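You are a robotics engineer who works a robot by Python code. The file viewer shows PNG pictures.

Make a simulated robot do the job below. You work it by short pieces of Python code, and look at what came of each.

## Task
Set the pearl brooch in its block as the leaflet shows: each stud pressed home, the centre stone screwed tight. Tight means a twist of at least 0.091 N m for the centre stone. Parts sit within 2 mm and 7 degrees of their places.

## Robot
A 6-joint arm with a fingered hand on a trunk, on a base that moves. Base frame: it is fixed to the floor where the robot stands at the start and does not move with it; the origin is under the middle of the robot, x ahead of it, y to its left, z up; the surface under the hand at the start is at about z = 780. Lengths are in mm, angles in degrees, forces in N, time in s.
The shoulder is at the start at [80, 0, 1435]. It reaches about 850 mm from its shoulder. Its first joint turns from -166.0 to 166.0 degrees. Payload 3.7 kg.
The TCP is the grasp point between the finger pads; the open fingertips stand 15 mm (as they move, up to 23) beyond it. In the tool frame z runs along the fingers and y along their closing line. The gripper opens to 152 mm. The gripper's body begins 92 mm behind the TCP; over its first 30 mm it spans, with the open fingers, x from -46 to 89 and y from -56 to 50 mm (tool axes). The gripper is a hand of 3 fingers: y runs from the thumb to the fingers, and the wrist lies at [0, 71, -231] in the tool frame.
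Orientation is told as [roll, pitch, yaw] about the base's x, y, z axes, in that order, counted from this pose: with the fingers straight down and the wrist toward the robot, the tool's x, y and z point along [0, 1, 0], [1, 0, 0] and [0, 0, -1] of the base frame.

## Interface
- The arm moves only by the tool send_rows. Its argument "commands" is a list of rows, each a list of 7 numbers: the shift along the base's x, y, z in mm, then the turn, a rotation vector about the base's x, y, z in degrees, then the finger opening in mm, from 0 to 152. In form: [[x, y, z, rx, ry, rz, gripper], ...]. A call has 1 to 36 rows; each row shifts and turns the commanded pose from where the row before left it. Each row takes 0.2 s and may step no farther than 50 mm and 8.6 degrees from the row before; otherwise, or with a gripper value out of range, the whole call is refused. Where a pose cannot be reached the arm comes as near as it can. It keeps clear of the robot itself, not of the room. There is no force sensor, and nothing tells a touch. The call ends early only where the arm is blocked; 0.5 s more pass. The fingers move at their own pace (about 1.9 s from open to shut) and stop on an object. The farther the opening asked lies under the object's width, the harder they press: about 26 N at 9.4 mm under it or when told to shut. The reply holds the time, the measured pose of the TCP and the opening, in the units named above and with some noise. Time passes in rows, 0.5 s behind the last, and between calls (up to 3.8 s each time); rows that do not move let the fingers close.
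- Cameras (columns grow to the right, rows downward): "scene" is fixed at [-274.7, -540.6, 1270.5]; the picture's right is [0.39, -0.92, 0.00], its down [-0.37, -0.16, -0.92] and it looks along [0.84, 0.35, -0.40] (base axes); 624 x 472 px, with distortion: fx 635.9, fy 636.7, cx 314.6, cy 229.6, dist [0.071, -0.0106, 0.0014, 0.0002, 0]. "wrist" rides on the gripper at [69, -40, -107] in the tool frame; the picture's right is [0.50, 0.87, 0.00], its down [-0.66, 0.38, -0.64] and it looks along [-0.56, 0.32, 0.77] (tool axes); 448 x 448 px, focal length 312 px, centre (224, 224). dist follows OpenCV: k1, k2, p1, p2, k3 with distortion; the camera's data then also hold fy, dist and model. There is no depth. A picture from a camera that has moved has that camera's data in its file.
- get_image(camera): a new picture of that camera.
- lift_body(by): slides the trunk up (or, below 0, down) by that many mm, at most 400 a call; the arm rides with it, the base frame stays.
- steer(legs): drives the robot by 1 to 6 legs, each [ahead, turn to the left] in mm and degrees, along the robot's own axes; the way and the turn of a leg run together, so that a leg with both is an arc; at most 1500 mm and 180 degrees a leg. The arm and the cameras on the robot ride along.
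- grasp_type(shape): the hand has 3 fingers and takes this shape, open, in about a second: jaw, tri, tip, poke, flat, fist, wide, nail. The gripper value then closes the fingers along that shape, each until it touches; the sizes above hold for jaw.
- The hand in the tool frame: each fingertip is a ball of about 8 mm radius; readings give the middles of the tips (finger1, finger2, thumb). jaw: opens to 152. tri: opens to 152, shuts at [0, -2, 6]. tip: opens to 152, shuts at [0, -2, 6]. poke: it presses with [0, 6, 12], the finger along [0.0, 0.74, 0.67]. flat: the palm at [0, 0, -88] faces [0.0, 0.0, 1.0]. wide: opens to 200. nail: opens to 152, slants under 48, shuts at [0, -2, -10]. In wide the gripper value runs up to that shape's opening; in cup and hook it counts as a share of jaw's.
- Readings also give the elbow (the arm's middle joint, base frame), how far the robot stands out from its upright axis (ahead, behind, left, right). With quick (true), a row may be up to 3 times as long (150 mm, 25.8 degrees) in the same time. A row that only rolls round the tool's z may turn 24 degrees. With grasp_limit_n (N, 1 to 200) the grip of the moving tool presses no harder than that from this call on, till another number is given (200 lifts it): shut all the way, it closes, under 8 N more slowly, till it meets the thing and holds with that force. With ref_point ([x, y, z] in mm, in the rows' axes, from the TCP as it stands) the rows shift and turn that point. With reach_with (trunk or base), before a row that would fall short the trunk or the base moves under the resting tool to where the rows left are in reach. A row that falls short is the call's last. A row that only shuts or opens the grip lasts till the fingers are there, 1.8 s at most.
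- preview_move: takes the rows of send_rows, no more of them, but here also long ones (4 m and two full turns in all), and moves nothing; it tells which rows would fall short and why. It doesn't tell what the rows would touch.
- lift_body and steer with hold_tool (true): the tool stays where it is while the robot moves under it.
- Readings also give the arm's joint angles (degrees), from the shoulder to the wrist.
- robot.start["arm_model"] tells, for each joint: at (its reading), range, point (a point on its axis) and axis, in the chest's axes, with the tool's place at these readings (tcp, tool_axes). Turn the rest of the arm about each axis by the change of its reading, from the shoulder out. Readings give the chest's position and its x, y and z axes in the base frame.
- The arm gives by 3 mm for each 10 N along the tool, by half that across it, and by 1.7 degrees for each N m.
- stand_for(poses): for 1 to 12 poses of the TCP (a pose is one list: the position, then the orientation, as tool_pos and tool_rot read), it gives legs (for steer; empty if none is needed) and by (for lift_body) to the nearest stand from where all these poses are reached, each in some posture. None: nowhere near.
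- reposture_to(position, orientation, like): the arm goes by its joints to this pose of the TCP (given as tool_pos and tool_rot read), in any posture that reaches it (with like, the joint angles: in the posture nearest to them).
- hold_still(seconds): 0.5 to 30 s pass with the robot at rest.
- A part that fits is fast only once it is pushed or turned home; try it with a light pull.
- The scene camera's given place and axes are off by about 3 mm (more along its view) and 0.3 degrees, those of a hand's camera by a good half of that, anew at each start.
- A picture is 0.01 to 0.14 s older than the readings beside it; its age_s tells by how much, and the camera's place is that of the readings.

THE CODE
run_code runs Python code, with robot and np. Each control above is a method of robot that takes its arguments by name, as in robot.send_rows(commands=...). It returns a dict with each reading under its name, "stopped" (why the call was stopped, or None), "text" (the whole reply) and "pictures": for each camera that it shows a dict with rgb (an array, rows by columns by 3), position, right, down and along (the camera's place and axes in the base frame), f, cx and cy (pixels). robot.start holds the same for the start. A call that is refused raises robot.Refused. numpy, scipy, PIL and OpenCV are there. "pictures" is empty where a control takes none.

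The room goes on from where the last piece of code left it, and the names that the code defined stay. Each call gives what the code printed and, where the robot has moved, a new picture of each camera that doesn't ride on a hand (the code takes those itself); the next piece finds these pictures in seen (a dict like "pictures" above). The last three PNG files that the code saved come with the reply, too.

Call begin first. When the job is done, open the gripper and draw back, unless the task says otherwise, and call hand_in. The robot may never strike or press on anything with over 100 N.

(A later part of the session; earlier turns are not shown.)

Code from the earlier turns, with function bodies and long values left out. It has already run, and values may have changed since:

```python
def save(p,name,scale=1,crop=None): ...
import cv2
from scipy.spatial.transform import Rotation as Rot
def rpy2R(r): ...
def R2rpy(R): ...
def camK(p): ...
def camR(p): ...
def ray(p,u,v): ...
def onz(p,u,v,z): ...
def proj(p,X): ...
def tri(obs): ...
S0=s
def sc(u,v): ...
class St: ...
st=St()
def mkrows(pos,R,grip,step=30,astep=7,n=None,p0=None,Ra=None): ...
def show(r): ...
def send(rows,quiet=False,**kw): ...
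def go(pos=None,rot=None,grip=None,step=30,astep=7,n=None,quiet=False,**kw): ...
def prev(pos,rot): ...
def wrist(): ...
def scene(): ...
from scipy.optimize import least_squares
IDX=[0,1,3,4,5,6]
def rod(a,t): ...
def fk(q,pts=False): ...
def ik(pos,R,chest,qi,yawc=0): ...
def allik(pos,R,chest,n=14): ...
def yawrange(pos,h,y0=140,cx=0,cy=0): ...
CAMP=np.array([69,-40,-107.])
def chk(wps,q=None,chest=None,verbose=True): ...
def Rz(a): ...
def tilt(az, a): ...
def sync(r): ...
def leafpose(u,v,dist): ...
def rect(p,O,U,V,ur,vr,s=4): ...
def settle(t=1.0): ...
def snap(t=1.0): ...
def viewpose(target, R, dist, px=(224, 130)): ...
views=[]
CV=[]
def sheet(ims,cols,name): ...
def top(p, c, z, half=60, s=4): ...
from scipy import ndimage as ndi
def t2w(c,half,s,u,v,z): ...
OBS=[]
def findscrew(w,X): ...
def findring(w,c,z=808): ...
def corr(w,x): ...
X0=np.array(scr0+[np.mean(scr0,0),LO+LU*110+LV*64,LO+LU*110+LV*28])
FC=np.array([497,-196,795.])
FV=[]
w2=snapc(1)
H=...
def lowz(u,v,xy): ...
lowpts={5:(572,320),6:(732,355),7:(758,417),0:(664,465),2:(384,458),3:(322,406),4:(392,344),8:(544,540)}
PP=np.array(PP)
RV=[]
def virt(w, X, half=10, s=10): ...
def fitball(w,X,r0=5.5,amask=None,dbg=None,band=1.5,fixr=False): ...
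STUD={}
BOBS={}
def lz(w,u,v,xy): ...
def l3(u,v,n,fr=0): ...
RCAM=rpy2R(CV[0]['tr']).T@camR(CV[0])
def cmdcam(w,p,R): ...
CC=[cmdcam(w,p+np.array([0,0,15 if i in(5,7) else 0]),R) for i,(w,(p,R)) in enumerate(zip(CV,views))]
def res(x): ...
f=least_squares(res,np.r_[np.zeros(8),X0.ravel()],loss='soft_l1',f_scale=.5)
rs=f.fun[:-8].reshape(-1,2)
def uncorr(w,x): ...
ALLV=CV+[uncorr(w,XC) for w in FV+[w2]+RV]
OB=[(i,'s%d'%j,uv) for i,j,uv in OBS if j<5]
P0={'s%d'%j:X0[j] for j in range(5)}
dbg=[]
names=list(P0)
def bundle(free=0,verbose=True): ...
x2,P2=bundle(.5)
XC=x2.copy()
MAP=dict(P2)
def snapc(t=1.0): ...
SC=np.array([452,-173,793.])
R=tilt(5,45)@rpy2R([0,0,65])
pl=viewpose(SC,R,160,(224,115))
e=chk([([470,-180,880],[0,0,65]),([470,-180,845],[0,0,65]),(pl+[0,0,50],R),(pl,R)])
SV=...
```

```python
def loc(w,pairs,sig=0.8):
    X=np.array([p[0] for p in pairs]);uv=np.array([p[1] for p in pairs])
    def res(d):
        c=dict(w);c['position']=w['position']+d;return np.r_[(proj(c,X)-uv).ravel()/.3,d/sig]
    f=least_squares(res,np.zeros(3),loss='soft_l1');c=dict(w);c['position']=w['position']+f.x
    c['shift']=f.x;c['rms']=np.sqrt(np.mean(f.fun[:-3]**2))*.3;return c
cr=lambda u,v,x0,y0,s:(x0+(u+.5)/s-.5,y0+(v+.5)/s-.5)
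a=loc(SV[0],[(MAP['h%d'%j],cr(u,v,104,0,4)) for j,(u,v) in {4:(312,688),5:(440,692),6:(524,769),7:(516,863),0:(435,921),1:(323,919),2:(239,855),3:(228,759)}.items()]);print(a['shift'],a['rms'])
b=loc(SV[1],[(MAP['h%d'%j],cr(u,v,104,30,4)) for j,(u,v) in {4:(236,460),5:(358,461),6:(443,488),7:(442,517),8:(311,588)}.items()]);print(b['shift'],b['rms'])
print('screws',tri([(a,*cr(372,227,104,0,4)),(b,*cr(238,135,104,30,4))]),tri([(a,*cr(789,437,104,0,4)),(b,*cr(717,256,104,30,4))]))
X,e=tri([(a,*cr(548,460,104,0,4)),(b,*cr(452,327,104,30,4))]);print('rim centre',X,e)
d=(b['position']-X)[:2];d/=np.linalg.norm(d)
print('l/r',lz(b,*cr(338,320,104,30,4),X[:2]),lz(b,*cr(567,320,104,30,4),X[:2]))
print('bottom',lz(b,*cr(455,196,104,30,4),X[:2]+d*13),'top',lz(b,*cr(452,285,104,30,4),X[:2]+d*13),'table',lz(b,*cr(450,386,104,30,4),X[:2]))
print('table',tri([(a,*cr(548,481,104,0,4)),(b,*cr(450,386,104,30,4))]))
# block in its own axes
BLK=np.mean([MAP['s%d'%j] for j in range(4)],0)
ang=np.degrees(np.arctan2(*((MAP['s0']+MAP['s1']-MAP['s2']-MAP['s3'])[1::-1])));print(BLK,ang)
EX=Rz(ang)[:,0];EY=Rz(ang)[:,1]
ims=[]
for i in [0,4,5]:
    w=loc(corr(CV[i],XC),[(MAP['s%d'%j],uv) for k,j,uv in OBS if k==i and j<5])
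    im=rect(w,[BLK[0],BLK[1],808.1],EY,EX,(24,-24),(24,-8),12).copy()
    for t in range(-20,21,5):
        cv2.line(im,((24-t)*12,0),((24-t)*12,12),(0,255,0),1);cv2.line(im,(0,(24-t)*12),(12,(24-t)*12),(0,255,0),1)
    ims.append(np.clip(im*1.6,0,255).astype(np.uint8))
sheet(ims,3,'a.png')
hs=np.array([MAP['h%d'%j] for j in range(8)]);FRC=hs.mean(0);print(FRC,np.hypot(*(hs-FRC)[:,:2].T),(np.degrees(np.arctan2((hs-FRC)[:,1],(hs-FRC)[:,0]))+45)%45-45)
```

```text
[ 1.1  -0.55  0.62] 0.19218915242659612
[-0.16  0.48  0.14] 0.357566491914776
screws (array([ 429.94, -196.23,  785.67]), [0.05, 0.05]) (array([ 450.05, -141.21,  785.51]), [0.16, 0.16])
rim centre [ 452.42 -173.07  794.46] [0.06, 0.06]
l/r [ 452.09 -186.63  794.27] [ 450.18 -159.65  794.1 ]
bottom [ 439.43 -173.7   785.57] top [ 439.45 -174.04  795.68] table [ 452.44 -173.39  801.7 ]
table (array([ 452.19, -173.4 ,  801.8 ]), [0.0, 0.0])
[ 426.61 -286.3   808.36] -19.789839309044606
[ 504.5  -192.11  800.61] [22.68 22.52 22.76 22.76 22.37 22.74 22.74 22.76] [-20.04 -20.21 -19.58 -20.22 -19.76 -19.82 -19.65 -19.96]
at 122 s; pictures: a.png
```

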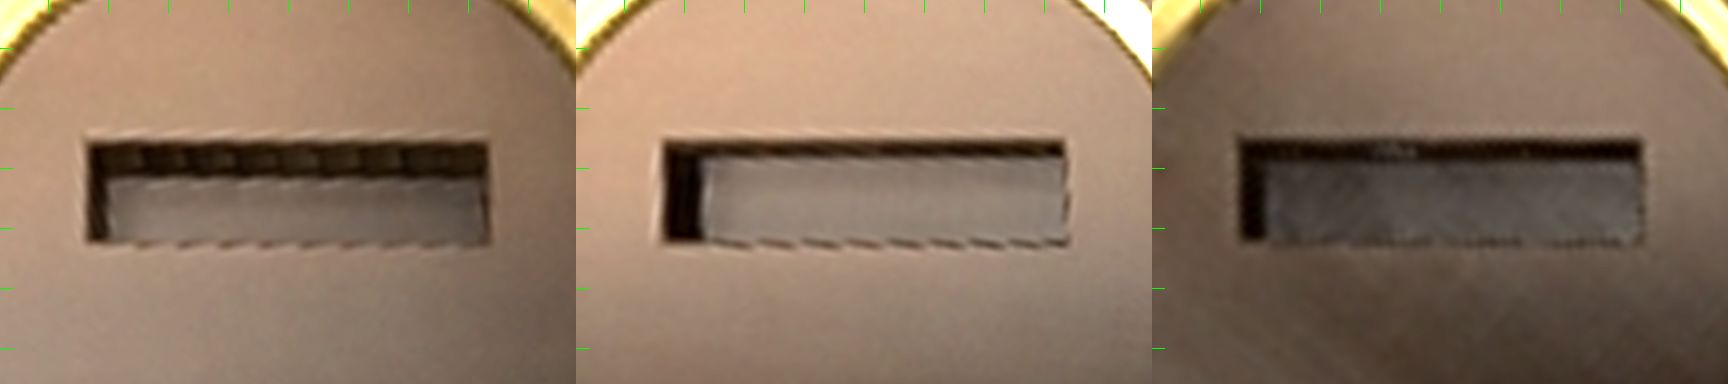

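```python
CAMT=CAMP+RCAM@XC[:3]; print(CAMT)
RCT=np.array([[0.5,np.sqrt(3)/2,0],[-np.cos(np.radians(40))*np.sqrt(3)/2,np.cos(np.radians(40))*.5,-np.sin(np.radians(40))],[-np.sin(np.radians(40))*np.sqrt(3)/2,np.sin(np.radians(40))*.5,np.cos(np.radians(40))]]).T
print(np.mean([Rot.from_matrix(rpy2R(w['tr']).T@camR(w)@RCT.T).as_rotvec(degrees=True) for w in ALLV],0))
def tealmask(w,d=3):
    im=cv2.GaussianBlur(np.asarray(w['rgb']).astype(np.float32),(0,0),1)
    m=(im[...,1]>im[...,0]*1.22+2)&(im[...,2]>im[...,0]*1.1)
    m=ndi.binary_opening(m,iterations=1);m=ndi.binary_closing(m,iterations=4);m=ndi.binary_fill_holes(m)
    return ndi.binary_dilation(m,iterations=d)
def circ(c,r,n,side=None,w=None,tag=0):
    a=np.arange(n)*2*np.pi/n;N=np.c_[np.cos(a),np.sin(a),0*a];P=np.array(c)+r*N
    if side:
        d=(P-w['position'])[:,:2];d/=np.linalg.norm(d,axis=1)[:,None];k=(N[:,:2]*d).sum(1)*side>0.05;P=P[k];N=N[k]
    return P,N,np.full(len(P),tag)
def sph(c,r,n,w,tag=0):
    v=np.array(c)-w['position'];v/=np.linalg.norm(v);U=np.cross(v,[0,0,1.]);U/=np.linalg.norm(U);V_=np.cross(U,v)
    a=np.arange(n)*2*np.pi/n;N=np.cos(a)[:,None]*U+np.sin(a)[:,None]*V_
    return np.array(c)+r*N,N,np.full(n,tag)
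def pj(w,X,d=0):
    Y=(X-w['position']-d)@camR(w);return Y[:,:2]/Y[:,2:]*w['f']+[w['cx'],w['cy']]
def align(w,parts,sig=1.0,rng_=(4,2.5,1.5,1.2),ntag=0,dbg=None,rot=None,d0=None,crop=None):
    P=np.concatenate([p[0] for p in parts]);N=np.concatenate([p[1] for p in parts]);T=np.concatenate([p[2] for p in parts]).astype(int)
    g=cv2.GaussianBlur(np.asarray(w['rgb']).astype(np.float32),(0,0),.6);g=np.sqrt(g+4)*16;M=tealmask(w)
    x=np.zeros(4+ntag+1)
    if d0 is not None: x[:3]=d0
    def pts(x):
        Q=P+N*x[4:][T][:,None]*(T>0)[:,None]
        return Q if rot is None else (Q-rot)@Rz(x[3]).T+rot
    for rg in rng_:
        Q=pts(x);uv=pj(w,Q,x[:3]);tg=pj(w,Q+np.cross(N,np.where((np.abs(N[:,2])<1e-9)[:,None],[0,0,1.],(Q-w['position'])/150))*.1,x[:3])-uv
        tg/=np.linalg.norm(tg,axis=1)[:,None];nn=np.c_[tg[:,1],-tg[:,0]]
        ok=(uv>3).all(1)&(uv<444).all(1);ii=np.clip(np.round(uv).astype(int),0,447);ok&=~M[ii[:,1],ii[:,0]]
        ts=np.arange(-rg-.25,rg+.26,.125);S=uv[:,None]+nn[:,None]*ts[None,:,None]
        pr=np.stack([ndi.map_coordinates(g[...,k],[S[...,1],S[...,0]],order=3) for k in range(3)],-1)
        gm=np.linalg.norm(np.gradient(pr,.125,axis=1),axis=2);k=(gm*np.exp(-.5*(ts/(rg*1.3))**2)).argmax(1)
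        kk=np.array([max(0,a-3)+gm[i,max(0,a-3):a+4].argmax() for i,a in enumerate(k)])
        st_=gm[np.arange(len(k)),kk];ok&=(kk>0)&(kk<len(ts)-1)&(st_>7)
        E=uv+nn*ts[kk][:,None];wt=np.clip(st_/25,.3,1)
        def res(x): return np.r_[(((pj(w,pts(x),x[:3])-E)*nn).sum(1)*wt)[ok]/.35,x[:3]/sig,x[3]/3,x[4:]/1]
        f=least_squares(res,x,loss='cauchy');x=f.x
    c=dict(w);c['position']=w['position']+x[:3];c['shift']=x[:3].copy();c['x']=x;rr=f.fun[:ok.sum()]*.35
    c['n']=int(ok.sum());c['med']=float(np.median(np.abs(rr)));c['sd']=np.sqrt(np.diag(np.linalg.inv(f.jac.T@f.jac)))[:3]
    if dbg is not None:
        uv=pj(w,pts(x),x[:3]);m=(uv[ok].mean(0)).astype(int) if crop is None else np.array(crop);m=np.clip(m,90,358)
        im=cv2.resize(np.asarray(w['rgb'])[m[1]-90:m[1]+90,m[0]-90:m[0]+90],None,fx=4,fy=4,interpolation=cv2.INTER_CUBIC)
        for q,o in zip((uv-m+90+.5)*4-.5,ok): cv2.circle(im,(int(round(q[0])),int(round(q[1]))),1,(0,255,0) if o else (255,0,255),-1)
        dbg.append(im)
    return c
RH=22.7;RHOLE=2.15;RCUP=6.4
def hole(C,k,a=-19.85): return np.array(C)+RH*Rz(a+45*k)[:,0]
def frameparts(w,C,a=-19.85,ks=range(8)):
    L=[]
    for k in ks: L+=[circ(hole(C,k,a),RHOLE,16,tag=1),circ(hole(C,k,a),RCUP,32,1,w,tag=2)]
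    return L
RIN,ROUT=30.7,33.7
def blockparts(w):
    c=[BLK[0],BLK[1],809.8]
    return [circ(c,RIN,120,-1,w,3),circ(c,ROUT,120,1,w,4)]+[circ(MAP['s%d'%j],3.1,20,tag=5) for j in range(4)]
dbg=[]
for w in [corr(ALLV[i],XC) for i in (10,11,12)]+[SV[0]]:
    c=align(w,frameparts(w,FRC),ntag=5,dbg=dbg,rot=FRC);print(c['x'],c['n'],c['med'],c['sd'])
for i in (0,2,4,5,8):
    w=corr(CV[i],XC);c=align(w,blockparts(w),ntag=5,dbg=dbg);print(c['x'],c['n'],c['med'],c['sd'])
sheet([dbg[i] for i in (0,1,4,5)],2,'a.png')
```

```text
[  69.33  -40.32 -105.08]
[-0.01 -0.07  0.  ]
[ 0.3   1.31 -0.54  0.08 -0.    0.07 -0.01  0.    0.    0.  ] 247 0.16568232700592944 [0.09 0.03 0.17]
[ 0.09  0.03  0.4  -0.15 -0.    0.08 -0.16  0.    0.    0.  ] 231 0.24842299311491853 [0.12 0.06 0.22]
[-0.12 -0.99  1.07 -0.06 -0.   -0.66  0.36  0.    0.    0.  ] 235 0.2865098940120364 [0.07 0.1  0.22]
[ 1.2  -0.58  0.22 -0.05 -0.   -0.04 -0.49  0.    0.    0.  ] 250 0.16730973133198976 [0.14 0.03 0.2 ]
[ 0.21  0.55  0.42 -0.    0.    0.    0.   -0.5  -0.57 -0.26] 190 0.09250559243154996 [0.07 0.03 0.17]
[ 0.15 -0.72  0.11 -0.    0.    0.    0.   -0.5  -0.48 -0.34] 192 0.07767403218834049 [0.06 0.04 0.14]
[-0.38 -0.35 -0.18 -0.   -0.   -0.   -0.   -0.48 -0.55 -0.28] 188 0.07521321065797494 [0.04 0.06 0.16]
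[-0.2   0.1  -1.16  0.    0.    0.   -0.   -0.53 -0.49 -0.31] 191 0.08509962583076375 [0.08 0.05 0.24]
[ 0.65  0.88  0.27  0.    0.   -0.    0.   -0.52 -0.44 -0.35] 194 0.06893032298583798 [0.07 0.08 0.2 ]
at 122 s; pictures: a.png
```

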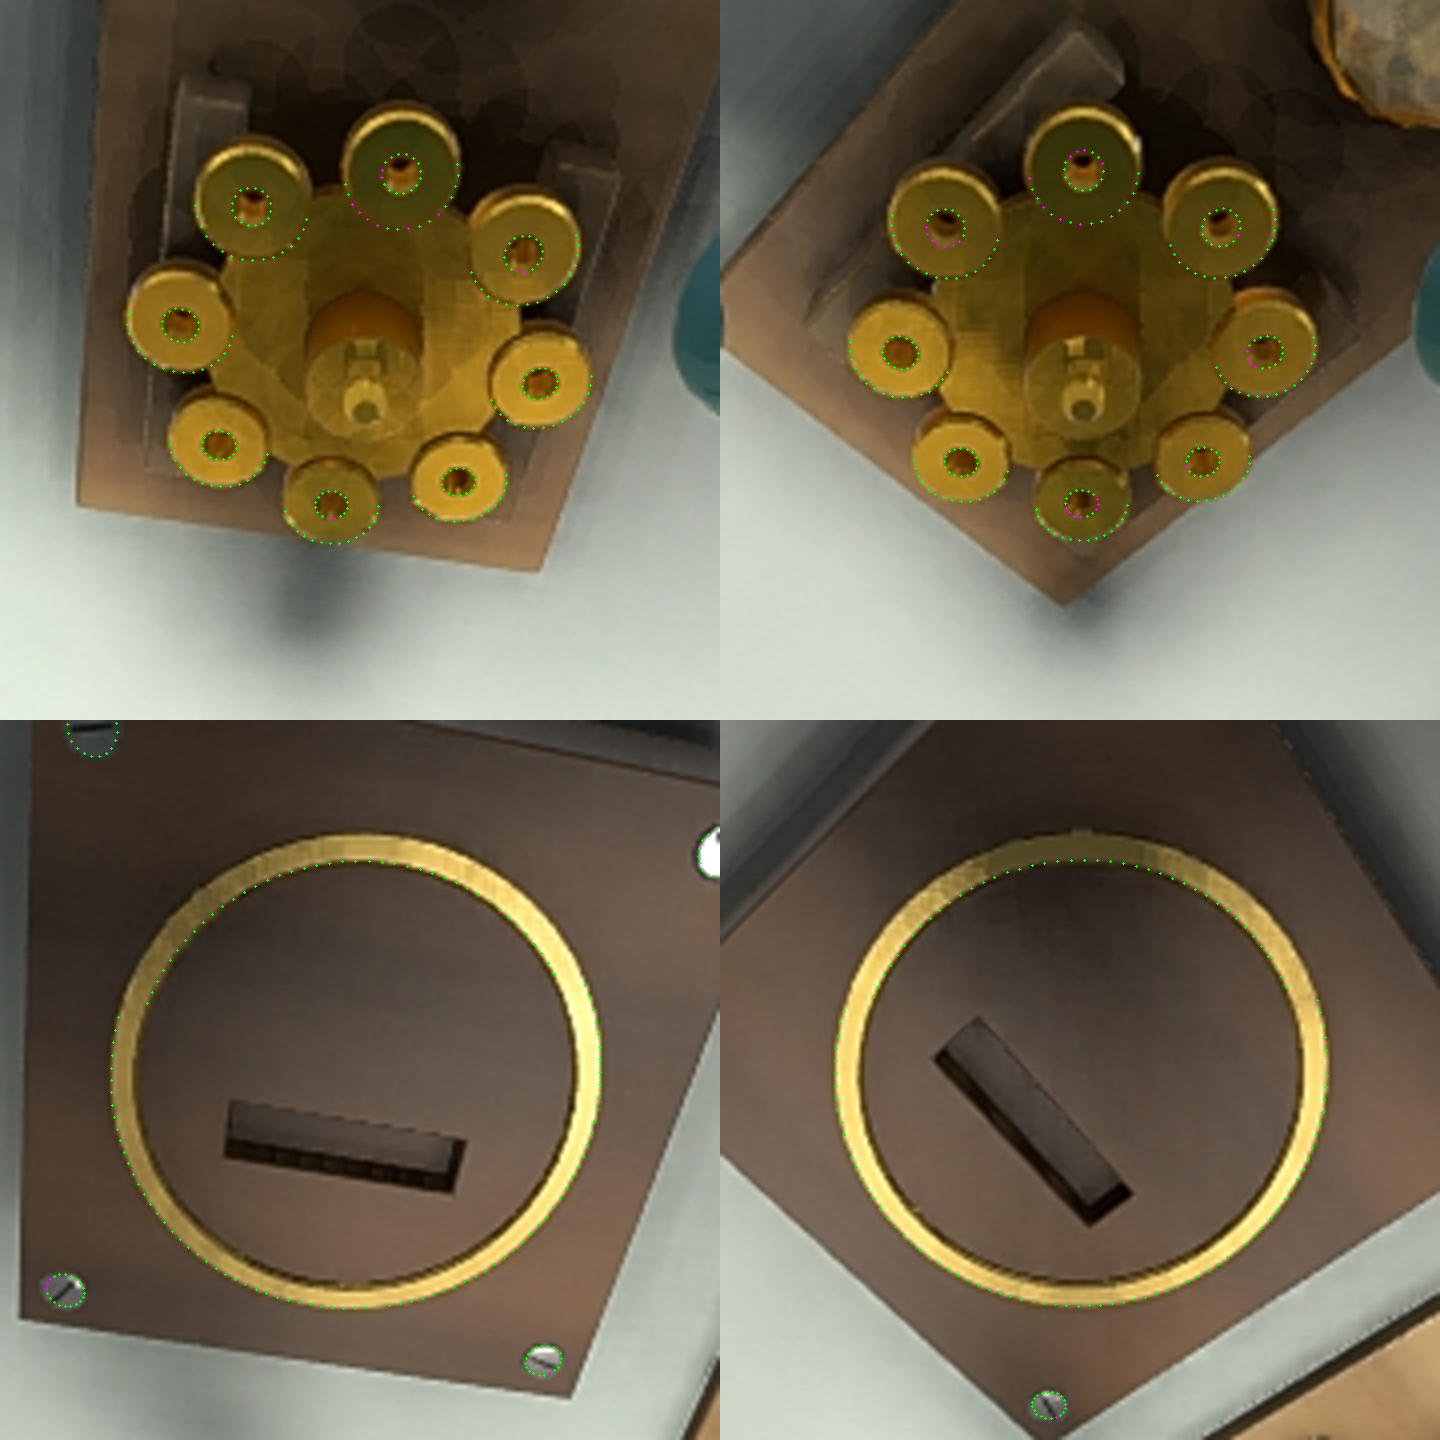

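```python
RIN,ROUT=30.2,33.2;RHOLE=2.2;RCUP=6.3
def blockparts(w):
    c=[BLK[0],BLK[1],809.8]
    return [circ(c,RIN,120,-1,w,3),circ(c,ROUT,120,1,w,4)]+[circ(MAP['s%d'%j],2.8,20,tag=5) for j in range(4)]
def notag(L): return [(p[0],p[1],p[2]*0) for p in L]
def toolof(c):
    R=camR(c)@RCT.T; return c['position']-R@CAMT,R
def locblock(w,dbg=None): return align(w,notag(blockparts(w)),dbg=dbg)
go([440,-230,890],[0,0,80],grip=70,quiet=True)
go([BLK[0],BLK[1],850],quiet=True)
def rep(t=.5):
    w=snapc(t);c=locblock(w);p,R=toolof(c)
    print('cmd',st.pos,'vis-cmd',p-st.pos,'read-cmd',w['tp']-st.pos,'shift',c['shift'],'rot',R2rpy(R)-R2rpy(st.R),'chest',st.last['chest position'][2]);return p
rep();rep();rep(2)
for d in [(.3,0,0)]*3+[(-.3,0,0)]*3+[(0,.3,0)]*3+[(0,-.3,0)]*3+[(0,0,-1)]*3+[(0,0,1)]*3:
    go(st.pos+d,quiet=True);rep()
```

```text
cmd [ 426.61 -286.3   850.  ] vis-cmd [3.14 3.53 2.68] read-cmd [3.69 2.1  2.2 ] shift [-0.7  -0.03 -0.95] rot [ 0.03 -0.08 -0.16] chest 1374.8
cmd [ 426.61 -286.3   850.  ] vis-cmd [3.04 3.69 2.62] read-cmd [3.59 2.3  2.3 ] shift [-0.7   0.03 -1.  ] rot [ 0.03 -0.08 -0.16] chest 1374.8
cmd [ 426.61 -286.3   850.  ] vis-cmd [3.04 3.69 2.68] read-cmd [3.59 2.3  2.3 ] shift [-0.7   0.04 -1.04] rot [ 0.03 -0.08 -0.16] chest 1374.8
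cmd [ 426.91 -286.3   850.  ] vis-cmd [3.18 2.63 1.1 ] read-cmd [3.49 1.6  1.3 ] shift [-0.23 -0.65  0.23] rot [-0.06 -0.16 -0.14] chest 1374.8
cmd [ 427.21 -286.3   850.  ] vis-cmd [2.81 2.66 1.02] read-cmd [3.19 1.7  1.2 ] shift [-0.28 -0.64  0.26] rot [-0.04 -0.16 -0.14] chest 1374.8
cmd [ 427.51 -286.3   850.  ] vis-cmd [ 2.58  2.61 -0.03] read-cmd [1.79 0.8  0.3 ] shift [-0.92 -0.44  0.3 ] rot [-0.   -0.1  -0.17] chest 1374.8
cmd [ 427.21 -286.3   850.  ] vis-cmd [ 2.87  2.61 -0.08] read-cmd [2.09 0.8  0.3 ] shift [-0.92 -0.45  0.26] rot [ 0.01 -0.1  -0.17] chest 1374.8
cmd [ 426.91 -286.3   850.  ] vis-cmd [ 3.6   1.56 -0.03] read-cmd [ 2.89  0.8  -1.  ] shift [-0.39 -0.34  0.52] rot [ 0.05 -0.16 -0.09] chest 1374.8
cmd [ 426.61 -286.3   850.  ] vis-cmd [ 3.    1.19 -0.14] read-cmd [ 2.99  0.3  -0.3 ] shift [-0.17 -0.17 -0.45] rot [ 0.03 -0.05 -0.04] chest 1374.8
cmd [ 426.61 -286.    850.  ] vis-cmd [ 1.58  1.46 -0.27] read-cmd [ 1.39 -0.   -0.6 ] shift [-0.92  0.68  0.08] rot [-0.05  0.02 -0.06] chest 1374.8
cmd [ 426.61 -285.7   850.  ] vis-cmd [ 2.57  1.34 -0.28] read-cmd [ 1.89 -0.   -0.9 ] shift [-0.93  0.46 -0.48] rot [-0.02 -0.1  -0.09] chest 1374.8
cmd [ 426.61 -285.4   850.  ] vis-cmd [ 2.54  1.08 -0.36] read-cmd [ 1.89 -0.2  -0.9 ] shift [-0.86  0.49 -0.56] rot [-0.02 -0.11 -0.09] chest 1374.8
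cmd [ 426.61 -285.7   850.  ] vis-cmd [ 2.54  1.37 -0.35] read-cmd [ 1.89  0.1  -0.9 ] shift [-0.86  0.49 -0.55] rot [-0.02 -0.11 -0.09] chest 1374.8
cmd [ 426.61 -286.    850.  ] vis-cmd [ 2.98  0.61 -0.39] read-cmd [ 2.59 -0.7  -0.7 ] shift [-0.83 -0.26 -1.52] rot [-0.01 -0.16 -0.09] chest 1374.8
cmd [ 426.61 -286.3   850.  ] vis-cmd [ 2.94  0.93 -0.47] read-cmd [ 2.59 -0.3  -0.8 ] shift [-0.85 -0.25 -1.59] rot [-0.   -0.16 -0.09] chest 1374.8
cmd [ 426.61 -286.3   849.  ] vis-cmd [ 2.56  1.87 -0.61] read-cmd [ 2.69  0.5  -1.3 ] shift [ 0.35  0.57 -1.35] rot [ 0.02 -0.09 -0.07] chest 1374.8
cmd [ 426.61 -286.3   848.  ] vis-cmd [2.59 1.86 0.49] read-cmd [ 2.69  0.5  -0.3 ] shift [ 0.26  0.56 -1.36] rot [ 0.01 -0.09 -0.07] chest 1374.8
cmd [ 426.61 -286.3   847.  ] vis-cmd [ 2.66  1.76 -0.16] read-cmd [ 1.39  0.7  -0.2 ] shift [-0.1   0.07  0.42] rot [-0.04 -0.1  -0.15] chest 1374.8
cmd [ 426.61 -286.3   848.  ] vis-cmd [ 2.67  1.66 -0.15] read-cmd [ 2.69 -1.6  -0.3 ] shift [-1.15  0.26  0.36] rot [-0.03 -0.07 -0.1 ] chest 1374.8
cmd [ 426.61 -286.3   849.  ] vis-cmd [2.75 1.61 0.75] read-cmd [2.69 0.5  1.9 ] shift [-0.41  0.68 -0.78] rot [-0.06 -0.08 -0.07] chest 1374.8
cmd [ 426.61 -286.3   850.  ] vis-cmd [ 2.71  1.61 -0.27] read-cmd [2.69 0.5  0.9 ] shift [-0.45  0.68 -0.8 ] rot [-0.06 -0.07 -0.07] chest 1374.8
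at 145 s; pictures: scene
```

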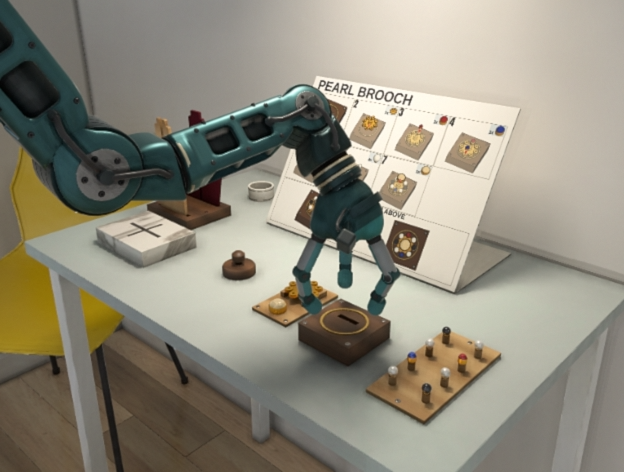

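```python
LOG=[]
def rec(t=.5):
    w=snapc(t);c=locblock(w);p,R=toolof(c);ch=[0,0,1375.];q=np.array(st.last['joint angles'])
    qa,_=ik(p,R,ch,q);qc,_=ik(st.pos,st.R,ch,q);LOG.append((st.pos.copy(),p,qc[IDX],qa[IDX],q[IDX]));return p
rec()
for d in [(0,0,-.3)]*16+[(0,.3,0)]*10+[(0,-.3,0)]*10+[(0,0,0)]*4:
    go(st.pos+d,quiet=True);rec()
for l in LOG: print(l[0]-LOG[0][0],l[1]-LOG[0][1],'qc',l[2]-LOG[0][2],'qa',l[3]-LOG[0][3],l[4])
```

```text
[0. 0. 0.] [0. 0. 0.] qc [0. 0. 0. 0. 0. 0.] qa [0. 0. 0. 0. 0. 0.] [  30.9   21.5   78.4  -37.1  -84.6 -112.4]
[ 0.   0.  -0.3] [ 0.04 -0.01 -0.01] qc [-0.   -0.   -0.06 -0.    0.05  0.04] qa [-0.    0.   -0.01 -0.    0.01  0.01] [  30.9   21.5   78.4  -37.1  -84.6 -112.4]
[ 0.   0.  -0.6] [ 0.03 -0.02  0.01] qc [-0.   -0.   -0.12 -0.01  0.1   0.08] qa [-0.    0.01 -0.01 -0.    0.    0.  ] [  30.9   21.5   78.4  -37.1  -84.6 -112.4]
[ 0.   0.  -0.9] [ 0.08 -0.19 -1.06] qc [-0.   -0.01 -0.18 -0.01  0.15  0.12] qa [ 0.04  0.08 -0.34  0.03  0.15  0.14] [  30.9   21.5   78.1  -37.1  -84.4 -112.2]
[ 0.   0.  -1.2] [ 0.08 -0.18 -1.07] qc [-0.   -0.01 -0.25 -0.01  0.2   0.15] qa [ 0.04  0.08 -0.34  0.04  0.15  0.14] [  30.9   21.5   78.1  -37.1  -84.4 -112.2]
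[ 0.   0.  -1.5] [-0.79 -0.52 -1.13] qc [-0.   -0.01 -0.31 -0.02  0.25  0.19] qa [ 0.04 -0.01 -0.26 -0.14  0.14  0.11] [  31.    21.4   78.3  -37.1  -84.4 -112.3]
[ 0.   0.  -1.8] [-0.82 -0.7  -2.23] qc [-0.   -0.01 -0.37 -0.02  0.31  0.23] qa [ 0.16  0.   -0.47  0.05  0.37  0.11] [  31.1   21.4   78.   -37.1  -84.2 -112.2]
[ 0.   0.  -2.1] [-0.24  0.53 -2.3 ] qc [-0.   -0.02 -0.43 -0.03  0.36  0.27] qa [-0.03 -0.02 -0.46 -0.01  0.25  0.27] [  30.9   21.4   78.1  -37.1  -84.3 -112.1]
[ 0.   0.  -2.4] [-0.23  0.53 -2.29] qc [-0.   -0.02 -0.49 -0.03  0.41  0.31] qa [-0.04 -0.02 -0.45 -0.02  0.25  0.28] [  30.9   21.4   78.1  -37.1  -84.3 -112.1]
[ 0.   0.  -2.7] [-0.25  0.54 -2.32] qc [-0.   -0.02 -0.56 -0.03  0.46  0.35] qa [-0.04 -0.02 -0.46 -0.01  0.26  0.27] [  30.9   21.4   78.1  -37.1  -84.3 -112.1]
[ 0.  0. -3.] [-0.16  0.48 -3.35] qc [-0.   -0.02 -0.62 -0.04  0.51  0.39] qa [-0.08  0.03 -0.77 -0.11  0.41  0.44] [  30.9   21.4   77.8  -37.2  -84.1 -111.9]
[ 0.   0.  -3.3] [-1.13  0.01 -3.53] qc [-0.   -0.02 -0.68 -0.04  0.56  0.43] qa [ 0.1  -0.15 -0.51  0.03  0.51  0.32] [  31.    21.3   78.   -37.1  -84.1 -112. ]
[ 0.   0.  -3.6] [-0.23  0.35 -3.57] qc [-0.   -0.02 -0.74 -0.05  0.61  0.46] qa [-0.01 -0.12 -0.58 -0.03  0.55  0.52] [  30.9   21.4   77.8  -37.2  -84.1 -111.9]
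[ 0.   0.  -3.9] [-0.6   1.14 -3.77] qc [-0.   -0.03 -0.81 -0.05  0.66  0.5 ] qa [-0.02 -0.19 -0.48  0.08  0.45  0.45] [  30.8   21.2   78.   -37.2  -84.2 -111.9]
[ 0.   0.  -4.2] [-0.77  0.55 -3.83] qc [-0.   -0.03 -0.87 -0.05  0.72  0.54] qa [-0.01 -0.21 -0.5  -0.03  0.58  0.41] [  30.9   21.3   77.9  -37.2  -84.1 -111.9]
[ 0.   0.  -4.5] [-0.76  0.56 -5.02] qc [-0.   -0.03 -0.93 -0.06  0.77  0.58] qa [-0.03 -0.16 -0.83 -0.09  0.77  0.52] [  30.9   21.3   77.6  -37.2  -83.9 -111.8]
[ 0.   0.  -4.8] [-0.74  0.55 -4.92] qc [-0.   -0.03 -0.99 -0.06  0.82  0.62] qa [-0.03 -0.17 -0.81 -0.09  0.76  0.51] [  30.9   21.3   77.6  -37.2  -83.9 -111.8]
[ 0.   0.3 -4.8] [-0.32 -0.49 -4.93] qc [-0.04 -0.06 -0.95 -0.07  0.78  0.64] qa [ 0.08  0.02 -1.1  -0.05  0.84  0.57] [  31.    21.4   77.4  -37.1  -83.7 -111.8]
[ 0.   0.6 -4.8] [-0.26 -0.62 -4.07] qc [-0.07 -0.09 -0.9  -0.08  0.75  0.66] qa [ 0.11  0.06 -0.97  0.    0.69  0.45] [  31.    21.5   77.5  -37.1  -83.9 -111.9]
[ 0.   0.9 -4.8] [-1.09  1.21 -4.23] qc [-0.11 -0.12 -0.86 -0.08  0.71  0.67] qa [-0.06 -0.28 -0.47 -0.06  0.48  0.58] [  30.8   21.2   78.   -37.2  -84.1 -111.9]
[ 0.   1.2 -4.8] [-0.99  1.17 -4.13] qc [-0.14 -0.14 -0.81 -0.09  0.68  0.69] qa [-0.06 -0.27 -0.46 -0.06  0.48  0.58] [  30.9   21.2   78.   -37.2  -84.1 -111.9]
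[ 0.   1.5 -4.8] [-1.04  1.18 -4.15] qc [-0.18 -0.17 -0.77 -0.1   0.65  0.71] qa [-0.06 -0.27 -0.46 -0.05  0.48  0.57] [  30.9   21.2   78.   -37.2  -84.1 -111.9]
[ 0.   1.8 -4.8] [-1.04  1.19 -4.19] qc [-0.21 -0.2  -0.72 -0.11  0.61  0.73] qa [-0.06 -0.27 -0.46 -0.06  0.48  0.58] [  30.9   21.2   78.   -37.2  -84.1 -111.9]
[ 0.   2.1 -4.8] [-0.01  1.41 -4.21] qc [-0.25 -0.23 -0.68 -0.11  0.58  0.74] qa [-0.13 -0.09 -0.75 -0.03  0.48  0.65] [  30.7   21.3   77.8  -37.2  -84.1 -111.7]
[ 0.   2.4 -4.8] [-0.09  1.43 -4.24] qc [-0.28 -0.26 -0.63 -0.12  0.54  0.76] qa [-0.13 -0.1  -0.74 -0.03  0.47  0.64] [  30.7   21.3   77.8  -37.2  -84.1 -111.7]
[ 0.   2.7 -4.8] [ 0.41  2.93 -3.22] qc [-0.32 -0.29 -0.59 -0.13  0.51  0.78] qa [-0.36 -0.13 -0.47 -0.09  0.17  0.55] [  30.5   21.2   78.1  -37.2  -84.4 -111.7]
[ 0.   3.  -4.8] [-1.01  3.49 -3.5 ] qc [-0.35 -0.31 -0.54 -0.14  0.47  0.8 ] qa [-0.32 -0.53  0.09 -0.07  0.16  0.59] [  30.6   21.    78.5  -37.2  -84.5 -111.8]
[ 0.   2.7 -4.8] [-0.69  3.06 -3.96] qc [-0.32 -0.29 -0.59 -0.13  0.51  0.78] qa [-0.32 -0.4  -0.23 -0.12  0.31  0.53] [  30.6   21.    78.2  -37.2  -84.3 -111.7]
[ 0.   2.4 -4.8] [-0.73  3.09 -4.02] qc [-0.28 -0.26 -0.63 -0.12  0.54  0.76] qa [-0.32 -0.4  -0.23 -0.12  0.32  0.54] [  30.6   21.    78.2  -37.2  -84.3 -111.7]
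[ 0.   2.1 -4.8] [-0.27  1.97 -4.  ] qc [-0.25 -0.23 -0.68 -0.11  0.58  0.74] qa [-0.19 -0.17 -0.58 -0.05  0.36  0.63] [  30.7   21.2   77.9  -37.2  -84.2 -111.7]
[ 0.   1.8 -4.8] [-1.19  1.53 -4.14] qc [-0.21 -0.2  -0.72 -0.11  0.61  0.73] qa [-0.08 -0.27 -0.45 -0.01  0.45  0.37] [  30.8   21.1   78.1  -37.2  -84.1 -111.9]
[ 0.   1.5 -4.8] [-1.12  1.52 -4.1 ] qc [-0.18 -0.17 -0.77 -0.1   0.65  0.71] qa [-0.08 -0.26 -0.46 -0.01  0.45  0.38] [  30.8   21.1   78.1  -37.2  -84.1 -111.9]
[ 0.   1.2 -4.8] [-0.69  0.52 -4.16] qc [-0.14 -0.14 -0.81 -0.09  0.68  0.69] qa [-0.   -0.15 -0.65 -0.03  0.59  0.5 ] [  30.9   21.3   77.8  -37.2  -84.  -111.9]
[ 0.   0.9 -4.8] [-0.75  0.56 -4.26] qc [-0.11 -0.12 -0.86 -0.08  0.71  0.67] qa [ 0.   -0.16 -0.66 -0.03  0.6   0.5 ] [  30.9   21.3   77.8  -37.2  -84.  -111.9]
[ 0.   0.6 -4.8] [-0.72  0.55 -4.23] qc [-0.07 -0.09 -0.9  -0.08  0.75  0.66] qa [-0.   -0.16 -0.65 -0.03  0.6   0.51] [  30.9   21.3   77.8  -37.2  -84.  -111.9]
[ 0.   0.3 -4.8] [-0.74  0.56 -4.23] qc [-0.04 -0.06 -0.95 -0.07  0.78  0.64] qa [-0.   -0.16 -0.65 -0.03  0.6   0.5 ] [  30.9   21.3   77.8  -37.2  -84.  -111.9]
[ 0.   0.  -4.8] [-0.74  0.55 -4.22] qc [-0.   -0.03 -0.99 -0.06  0.82  0.62] qa [ 0.   -0.16 -0.65 -0.03  0.6   0.5 ] [  30.9   21.3   77.8  -37.2  -84.  -111.9]
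[ 0.   0.  -4.8] [-0.72  0.56 -4.23] qc [-0.   -0.03 -0.99 -0.06  0.82  0.62] qa [-0.   -0.16 -0.65 -0.03  0.6   0.51] [  30.9   21.3   77.8  -37.2  -84.  -111.9]
[ 0.   0.  -4.8] [-0.75  0.55 -4.22] qc [-0.   -0.03 -0.99 -0.06  0.82  0.62] qa [ 0.   -0.16 -0.65 -0.03  0.59  0.5 ] [  30.9   21.3   77.8  -37.2  -84.  -111.9]
[ 0.   0.  -4.8] [-0.74  0.56 -4.23] qc [-0.   -0.03 -0.99 -0.06  0.82  0.62] qa [-0.   -0.16 -0.65 -0.03  0.6   0.5 ] [  30.9   21.3   77.8  -37.2  -84.  -111.9]
[ 0.   0.  -4.8] [-0.73  0.56 -4.23] qc [-0.   -0.03 -0.99 -0.06  0.82  0.62] qa [-0.   -0.16 -0.66 -0.03  0.6   0.5 ] [  30.9   21.3   77.8  -37.2  -84.  -111.9]
at 181 s; pictures: scene
```

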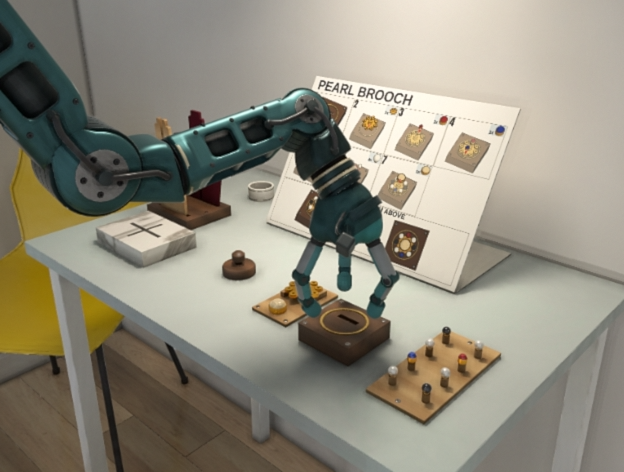

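```python
def gray(p): return cv2.cvtColor(np.asarray(p['rgb']).astype(np.uint8),cv2.COLOR_RGB2GRAY).astype(np.float32)
def ecc(a,b,box,mask=None):
    x0,y0,x1,y1=box;Wm=np.eye(2,3,dtype=np.float32)
    try: _,Wm=cv2.findTransformECC(a[y0:y1,x0:x1],b[y0:y1,x0:x1],Wm,cv2.MOTION_TRANSLATION,(3,60,1e-6),None,3)
    except Exception as e: return np.array([np.nan]*2)
    return Wm[:,2]
L2=[]
for d in [(0,0,0)]+[(0,0,.3)]*12+[(0,.3,0)]*8:
    r=go(st.pos+d,quiet=True);w=snapc(.5);c=locblock(w);p,R=toolof(c);L2.append((st.pos.copy(),p,w,scene(),r['tool_pos']))
for l in L2:
    print(l[0]-L2[0][0],'vis',l[1]-L2[0][1],'scene hand px',ecc(gray(L2[0][3]),gray(l[3]),(320,195,375,245)),'pred',proj(S0,l[1]+[0,0,100])[0]-proj(S0,L2[0][1]+[0,0,100])[0],'finger px',ecc(gray(L2[0][2]),gray(l[2]),(20,150,110,230)),'cam',l[2]['position']-L2[0][2]['position'])
```

```text
[0. 0. 0.] vis [0. 0. 0.] scene hand px [-0. -0.] pred [0. 0.] finger px [-0. -0.] cam [0. 0. 0.]
[0.  0.  0.3] vis [ 0.49 -1.02  0.02] scene hand px [0.87 0.04] pred [ 0.88 -0.03] finger px [-0.01 -0.01] cam [ 1.7 -1.7 -1.8]
[0.  0.  0.6] vis [ 0.51 -1.1   0.92] scene hand px [ 0.95 -0.68] pred [ 0.96 -0.67] finger px [-0.01 -0.01] cam [ 2.2 -1.2 -0.6]
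[0.  0.  0.9] vis [1.05 0.11 0.86] scene hand px [ 0.21 -0.99] pred [ 0.22 -0.93] finger px [-0.    0.01] cam [ 2.1 -0.2  0.1]
[0.  0.  1.2] vis [ 0.13 -0.32  1.59] scene hand px [ 0.21 -1.31] pred [ 0.29 -1.14] finger px [ 0.01 -0.  ] cam [ 1.3 -1.5  1. ]
[0.  0.  1.5] vis [ 0.16 -0.37  1.71] scene hand px [ 0.26 -1.32] pred [ 0.34 -1.23] finger px [ 0.01 -0.01] cam [ 1.4 -1.5  1. ]
[0.  0.  1.8] vis [ 0.17 -0.37  1.71] scene hand px [ 0.27 -1.35] pred [ 0.34 -1.23] finger px [-0.01  0.  ] cam [ 1.4 -1.5  1. ]
[0.  0.  2.1] vis [ 0.17 -0.36  1.68] scene hand px [ 0.26 -1.31] pred [ 0.33 -1.21] finger px [-0.  0.] cam [ 1.4 -1.5  1. ]
[0.  0.  2.4] vis [ 1.49 -1.03  2.68] scene hand px [ 1.2  -2.44] pred [ 1.2  -2.22] finger px [ 0.01 -0.02] cam [ 3.5 -1.9  1.3]
[0.  0.  2.7] vis [ 1.19 -0.11  2.53] scene hand px [ 0.4  -2.28] pred [ 0.44 -2.14] finger px [0.01 0.01] cam [ 1.3 -0.4  2.6]
[0. 0. 3.] vis [ 1.22 -0.13  3.52] scene hand px [ 0.54 -3.06] pred [ 0.48 -2.86] finger px [ 0. -0.] cam [ 2.7 -0.   2.8]
[0.  0.  3.3] vis [ 0.27 -0.67  3.39] scene hand px [ 0.57 -2.61] pred [ 0.61 -2.43] finger px [ 0.01 -0.01] cam [ 1.6 -0.6  2.3]
[0.  0.  3.6] vis [ 0.27 -0.74  4.2 ] scene hand px [ 0.66 -3.31] pred [ 0.67 -3.  ] finger px [ 0.02 -0.02] cam [ 2.5 -0.9  4.2]
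[0.  0.3 3.6] vis [0.81 0.61 4.2 ] scene hand px [-0.16 -3.6 ] pred [-0.17 -3.32] finger px [ 0.01 -0.01] cam [ 2.3 -0.1  4.5]
[0.  0.6 3.6] vis [-0.18  0.1   4.09] scene hand px [-0.1  -3.08] pred [-0.06 -2.9 ] finger px [ 0.01 -0.01] cam [2.6 0.8 3.1]
[0.  0.9 3.6] vis [0.43 1.28 3.95] scene hand px [-0.91 -3.33] pred [-0.77 -3.11] finger px [0.02 0.  ] cam [2.8 1.4 3.2]
[0.  1.2 3.6] vis [0.45 1.21 2.84] scene hand px [-0.95 -2.49] pred [-0.73 -2.31] finger px [-0.    0.01] cam [1.8 1.7 1.9]
[0.  1.5 3.6] vis [-0.49  0.83  2.71] scene hand px [-0.84 -2.06] pred [-0.71 -1.9 ] finger px [-0.02  0.02] cam [2.4 0.7 2.2]
[0.  1.8 3.6] vis [-0.47  0.81  2.8 ] scene hand px [-0.83 -2.1 ] pred [-0.68 -1.97] finger px [-0.    0.01] cam [2.4 0.6 2.3]
[0.  2.1 3.6] vis [0.49 1.1  3.73] scene hand px [-0.72 -3.25] pred [-0.62 -2.95] finger px [0.02 0.01] cam [1.6 0.3 3.3]
[0.  2.4 3.6] vis [0.08 1.89 3.62] scene hand px [-1.54 -3.05] pred [-1.32 -2.85] finger px [0.02 0.  ] cam [2.2 2.  3.7]
at 200 s; pictures: scene
```

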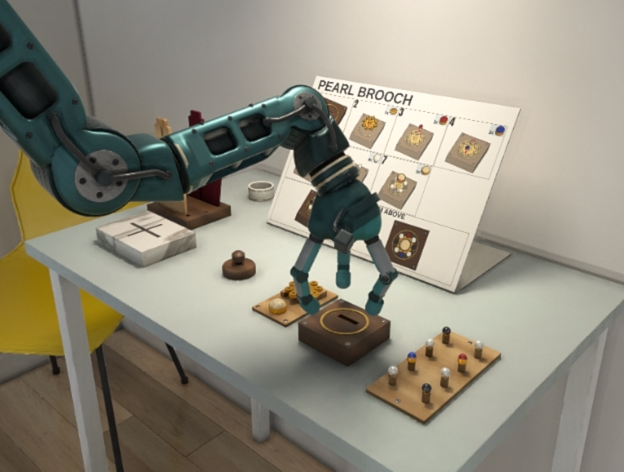

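```python
def vis(t=.5):
    w=snapc(t);c=locblock(w);p,R=toolof(c);return p,R
LA=Rz(23)
p0,Rr=vis();c0=st.pos.copy()
def pr(tag):
    p,R=vis();print(tag,'cmd',LA.T@(st.pos-c0),'vis',LA.T@(p-p0),'rot',Rot.from_matrix(R@Rr.T).as_rotvec(degrees=True),st.last['chest position'][2])
for i in range(6): go(st.pos+[0,0,.01],quiet=True);pr('tiny')
for i in range(8): go(st.pos+LA[:,0]*.25,quiet=True);pr('a')
for i in range(4): go(rot=Rz(.3)@st.R,quiet=True);pr('yaw')
for by in [-1,-1,-1,-.5,-.5,-2,3,3]:
    r=robot.lift_body(by=by);st.pos=st.pos+[0,0,by];pr('trunk%+.1f'%by)
go(st.pos+[0,0,.01],quiet=True);pr('tiny')
```

```text
tiny cmd [0.   0.   0.01] vis [-0.02  0.01  0.01] rot [-0. -0. -0.] 1374.8
tiny cmd [0.   0.   0.02] vis [-0.02  0.02  0.01] rot [0. 0. 0.] 1374.8
tiny cmd [0.   0.   0.03] vis [-0.03  0.02  0.01] rot [ 0.  0. -0.] 1374.8
tiny cmd [0.   0.   0.04] vis [-0.03  0.01  0.02] rot [0. 0. 0.] 1374.8
tiny cmd [0.   0.   0.05] vis [-0.02  0.02  0.02] rot [0. 0. 0.] 1374.8
tiny cmd [0.   0.   0.06] vis [-0.03  0.02  0.02] rot [ 0.  0. -0.] 1374.8
a cmd [ 0.25 -0.    0.06] vis [-0.04  0.02  0.03] rot [ 0.  0. -0.] 1374.8
a cmd [ 0.5  -0.    0.06] vis [ 1.07 -1.06 -1.01] rot [-0.07  0.03  0.03] 1374.8
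a cmd [ 0.75 -0.    0.06] vis [-0.02 -1.01 -1.27] rot [-0.16 -0.1  -0.01] 1374.8
a cmd [ 1.   -0.    0.06] vis [ 0.01 -1.06 -1.14] rot [-0.17 -0.1  -0.01] 1374.8
a cmd [ 1.25 -0.    0.06] vis [ 1.04 -0.2  -1.19] rot [-0.09  0.05 -0.01] 1374.8
a cmd [ 1.5  -0.    0.06] vis [ 2.09 -0.19 -1.24] rot [-0.2   0.04  0.07] 1374.8
a cmd [ 1.75 -0.    0.06] vis [ 2.08 -0.18 -1.32] rot [-0.19  0.04  0.07] 1374.8
a cmd [ 2.   -0.    0.06] vis [ 2.    0.78 -1.44] rot [-0.14  0.03  0.03] 1374.8
yaw cmd [ 2.   -0.    0.06] vis [ 2.03  0.65 -1.52] rot [-0.13  0.06  0.43] 1374.8
yaw cmd [ 2.   -0.    0.06] vis [ 2.04  0.69 -1.58] rot [-0.13  0.07  0.43] 1374.8
yaw cmd [ 2.   -0.    0.06] vis [ 1.99  0.57 -1.61] rot [-0.05  0.04  1.  ] 1374.8
yaw cmd [ 2.   -0.    0.06] vis [ 1.98  0.61 -1.61] rot [-0.05  0.05  1.  ] 1374.8
trunk-1.0 cmd [ 2.   -0.   -0.94] vis [ 2.    0.6  -1.62] rot [-0.05  0.05  1.  ] 1374.8
trunk-1.0 cmd [ 2.   -0.   -1.94] vis [ 2.02  0.57 -3.22] rot [-0.13 -0.01  1.02] 1374.8
trunk-1.0 cmd [ 2.   -0.   -2.94] vis [ 2.04  0.46 -4.29] rot [-0.09  0.02  1.01] 1374.8
trunk-0.5 cmd [ 2.   -0.   -3.44] vis [ 2.05  0.48 -4.28] rot [-0.1   0.01  1.01] 1372.7
trunk-0.5 cmd [ 2.   -0.   -3.94] vis [ 2.13  0.42 -5.34] rot [-0.23  0.04  1.03] 1372.7
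trunk-2.0 cmd [ 2.   -0.   -5.94] vis [ 1.97  1.38 -7.43] rot [-0.12 -0.01  1.02] 1372.7
trunk+3.0 cmd [ 2.   -0.   -2.94] vis [ 2.08  1.19 -4.1 ] rot [-0.07  0.08  1.1 ] 1372.7
trunk+3.0 cmd [ 2.   -0.    0.06] vis [ 2.07  1.17 -1.18] rot [-0.16 -0.01  1.02] 1374.7
tiny cmd [ 2.   -0.    0.07] vis [ 2.08  1.19 -1.26] rot [-0.15 -0.    1.02] 1374.7
at 226 s; pictures: scene
```

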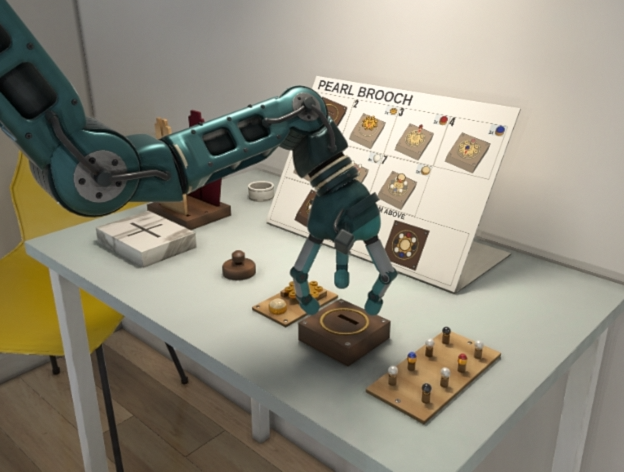

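```python
p0,Rr=vis();c0=st.pos.copy()
for by in [-3,-3,3,3]*3:
    r=robot.lift_body(by=by);st.pos=st.pos+[0,0,by];pr('trunk%+.1f'%by)
for by in [-3,-3,3,3]*2:
    go(st.pos+[0,0,by],quiet=True);pr('row%+.1f'%by)
for by in [-3,-3,3,3]*2:
    go(st.pos+[0,0,by],n=10,quiet=True);pr('slow%+.1f'%by)
```

```text
trunk-3.0 cmd [ 0.  0. -3.] vis [ 0.02 -0.15 -3.03] rot [0.04 0.11 0.11] 1374.7
trunk-3.0 cmd [ 0.  0. -6.] vis [ 0.02 -0.3  -6.21] rot [ 0.02 -0.01 -0.12] 1371.0
trunk+3.0 cmd [ 0.  0. -3.] vis [ 0.09 -0.41 -3.24] rot [0.06 0.11 0.01] 1371.0
trunk+3.0 cmd [0. 0. 0.] vis [ 0.02 -0.45  0.06] rot [ 0.02  0.09 -0.04] 1374.6
trunk-3.0 cmd [ 0.  0. -3.] vis [ 0.02 -0.48 -3.12] rot [ 0.    0.06 -0.01] 1374.6
trunk-3.0 cmd [ 0.  0. -6.] vis [ 0.01 -0.59 -6.11] rot [0.03 0.02 0.04] 1369.5
trunk+3.0 cmd [ 0.  0. -3.] vis [ 0.08 -0.73 -3.27] rot [ 0.06  0.05 -0.06] 1369.5
trunk+3.0 cmd [0. 0. 0.] vis [ 0.04 -0.81 -0.3 ] rot [ 0.02 -0.06 -0.04] 1373.3
trunk-3.0 cmd [ 0.  0. -3.] vis [ 0.11 -0.68 -2.67] rot [ 0.    0.04 -0.05] 1373.3
trunk-3.0 cmd [ 0.  0. -6.] vis [-0.02 -0.64 -6.03] rot [0.04 0.02 0.04] 1369.3
trunk+3.0 cmd [ 0.  0. -3.] vis [ 2.25 -0.85 -0.97] rot [-0.07 -0.02 -0.08] 1369.3
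trunk+3.0 cmd [0. 0. 0.] vis [-0.1  -0.74  0.19] rot [ 0.07  0.06 -0.  ] 1373.7
row-3.0 cmd [ 0.  0. -3.] vis [-0.13  0.27 -3.06] rot [0.06 0.02 0.11] 1373.7
row-3.0 cmd [ 0.  0. -6.] vis [-0.26  0.23 -6.01] rot [ 0.06 -0.02  0.01] 1373.7
row+3.0 cmd [ 0.  0. -3.] vis [-0.12  0.13 -3.86] rot [ 0.06 -0.   -0.08] 1373.7
row+3.0 cmd [0. 0. 0.] vis [-0.11 -0.02 -0.87] rot [ 0.09  0.07 -0.07] 1373.7
row-3.0 cmd [ 0.  0. -3.] vis [-0.12 -0.08 -3.43] rot [ 0.04 -0.05 -0.06] 1373.7
row-3.0 cmd [ 0.  0. -6.] vis [-0.09 -1.16 -6.33] rot [-0.05  0.14 -0.06] 1373.7
row+3.0 cmd [ 0.  0. -3.] vis [-0.14 -0.22 -4.76] rot [ 0.06  0.11 -0.07] 1373.7
row+3.0 cmd [0. 0. 0.] vis [-0.16 -0.35 -0.92] rot [ 0.01 -0.11 -0.1 ] 1373.7
slow-3.0 cmd [ 0.  0. -3.] vis [ 0.89  0.39 -3.09] rot [0.04 0.04 0.01] 1373.7
slow-3.0 cmd [ 0.  0. -6.] vis [ 0.45 -0.79 -5.75] rot [-0.    0.03 -0.06] 1373.7
slow+3.0 cmd [ 0.  0. -3.] vis [ 0.43 -1.05 -2.63] rot [0.05 0.02 0.07] 1373.7
slow+3.0 cmd [0. 0. 0.] vis [ 0.38 -0.43 -0.57] rot [ 0.13  0.04 -0.07] 1373.7
slow-3.0 cmd [ 0.  0. -3.] vis [ 0.36 -1.62 -3.11] rot [ 0.1   0.06 -0.04] 1373.7
slow-3.0 cmd [ 0.  0. -6.] vis [-0.75 -0.77 -6.16] rot [0.02 0.06 0.01] 1373.7
slow+3.0 cmd [ 0.  0. -3.] vis [-0.65 -0.09 -3.42] rot [0.05 0.   0.  ] 1373.7
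slow+3.0 cmd [0. 0. 0.] vis [ 0.39 -0.23 -0.54] rot [ 0.03  0.03 -0.06] 1373.7
at 269 s; pictures: scene
```

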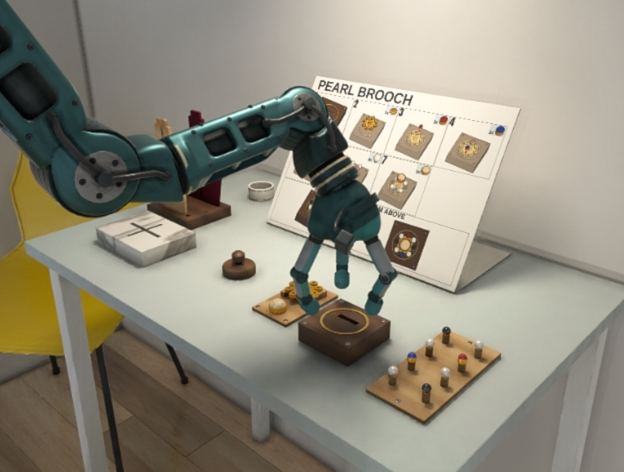

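```python
def trunk(by):
    r=robot.lift_body(by=float(by));st.pos=st.pos+[0,0,by];st.last=r
    if r['stopped']: print('STOPPED',r['text'])
    return r
def servo(target,locf,tol=.45,n=10,off=np.zeros(3),ztol=1.0,verbose=True):
    # bring the tool point off (tool axes) to target (map)
    hist=[]
    for i in range(n):
        w=snapc(.5);c=locf(w);p,R=toolof(c);e=np.array(target)-(p+R@off)
        if verbose: print(' err',e,'n',c['n'],'med',round(c['med'],2),'shift',c['shift'])
        if np.abs(c['shift']).max()>3.5: print('bad fix');continue
        if np.hypot(*e[:2])<tol and abs(e[2])<ztol: return c,e
        if i==n-1: break
        hist.append(st.pos+e);tg=np.mean(hist[-4:],0)
        if np.linalg.norm(tg-st.pos)<.4: tg=st.pos+e*.8
        go(tg,quiet=True)
    return c,e
def locframe(w,dbg=None): return align(w,notag(frameparts(w,FRC)),dbg=dbg,rng_=(4,3,2,1.5,1.2))
go(st.pos+[0,0,30],quiet=True);go([FRC[0]-2,FRC[1]-1,870],[0,0,80],grip=34,quiet=True);go(st.pos+[0,0,-32],quiet=True)
c,e=servo([FRC[0],FRC[1],835],locframe)
dbg=[];c=locframe(snapc(.5),dbg);sheet(dbg,1,'a.png');print(toolof(c)[0],c['tp'])
```

```text
err [ 1.53  0.21 -1.52] n 180 med 0.2 shift [ 0.73 -1.17  0.02]
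 err [ 0.68 -0.27 -0.51] n 181 med 0.21 shift [-0.15 -0.7   1.54]
 err [-0.81  0.52 -0.01] n 189 med 0.2 shift [ 0.92 -0.42  0.68]
 err [-0.59 -0.3   0.21] n 179 med 0.21 shift [ 0.4  -0.33  0.24]
 err [-0.58 -0.27  0.16] n 178 med 0.23 shift [ 0.39 -0.35  0.18]
 err [-0.54 -0.28  0.15] n 177 med 0.23 shift [ 0.35 -0.35  0.2 ]
 err [ 0.78 -0.7  -0.83] n 182 med 0.21 shift [ 0.08 -0.49  0.62]
 err [ 0.81 -0.73  0.24] n 177 med 0.27 shift [-0.05 -0.28  0.43]
 err [-0.51 -0.14 -0.71] n 180 med 0.23 shift [0.62 0.71 0.46]
 err [ 0.41  0.34 -0.64] n 184 med 0.27 shift [-0.1   2.19 -0.07]
[ 504.06 -192.43  835.72] [ 501.6 -193.4  834.7]
at 282 s; pictures: scene, a.png
```

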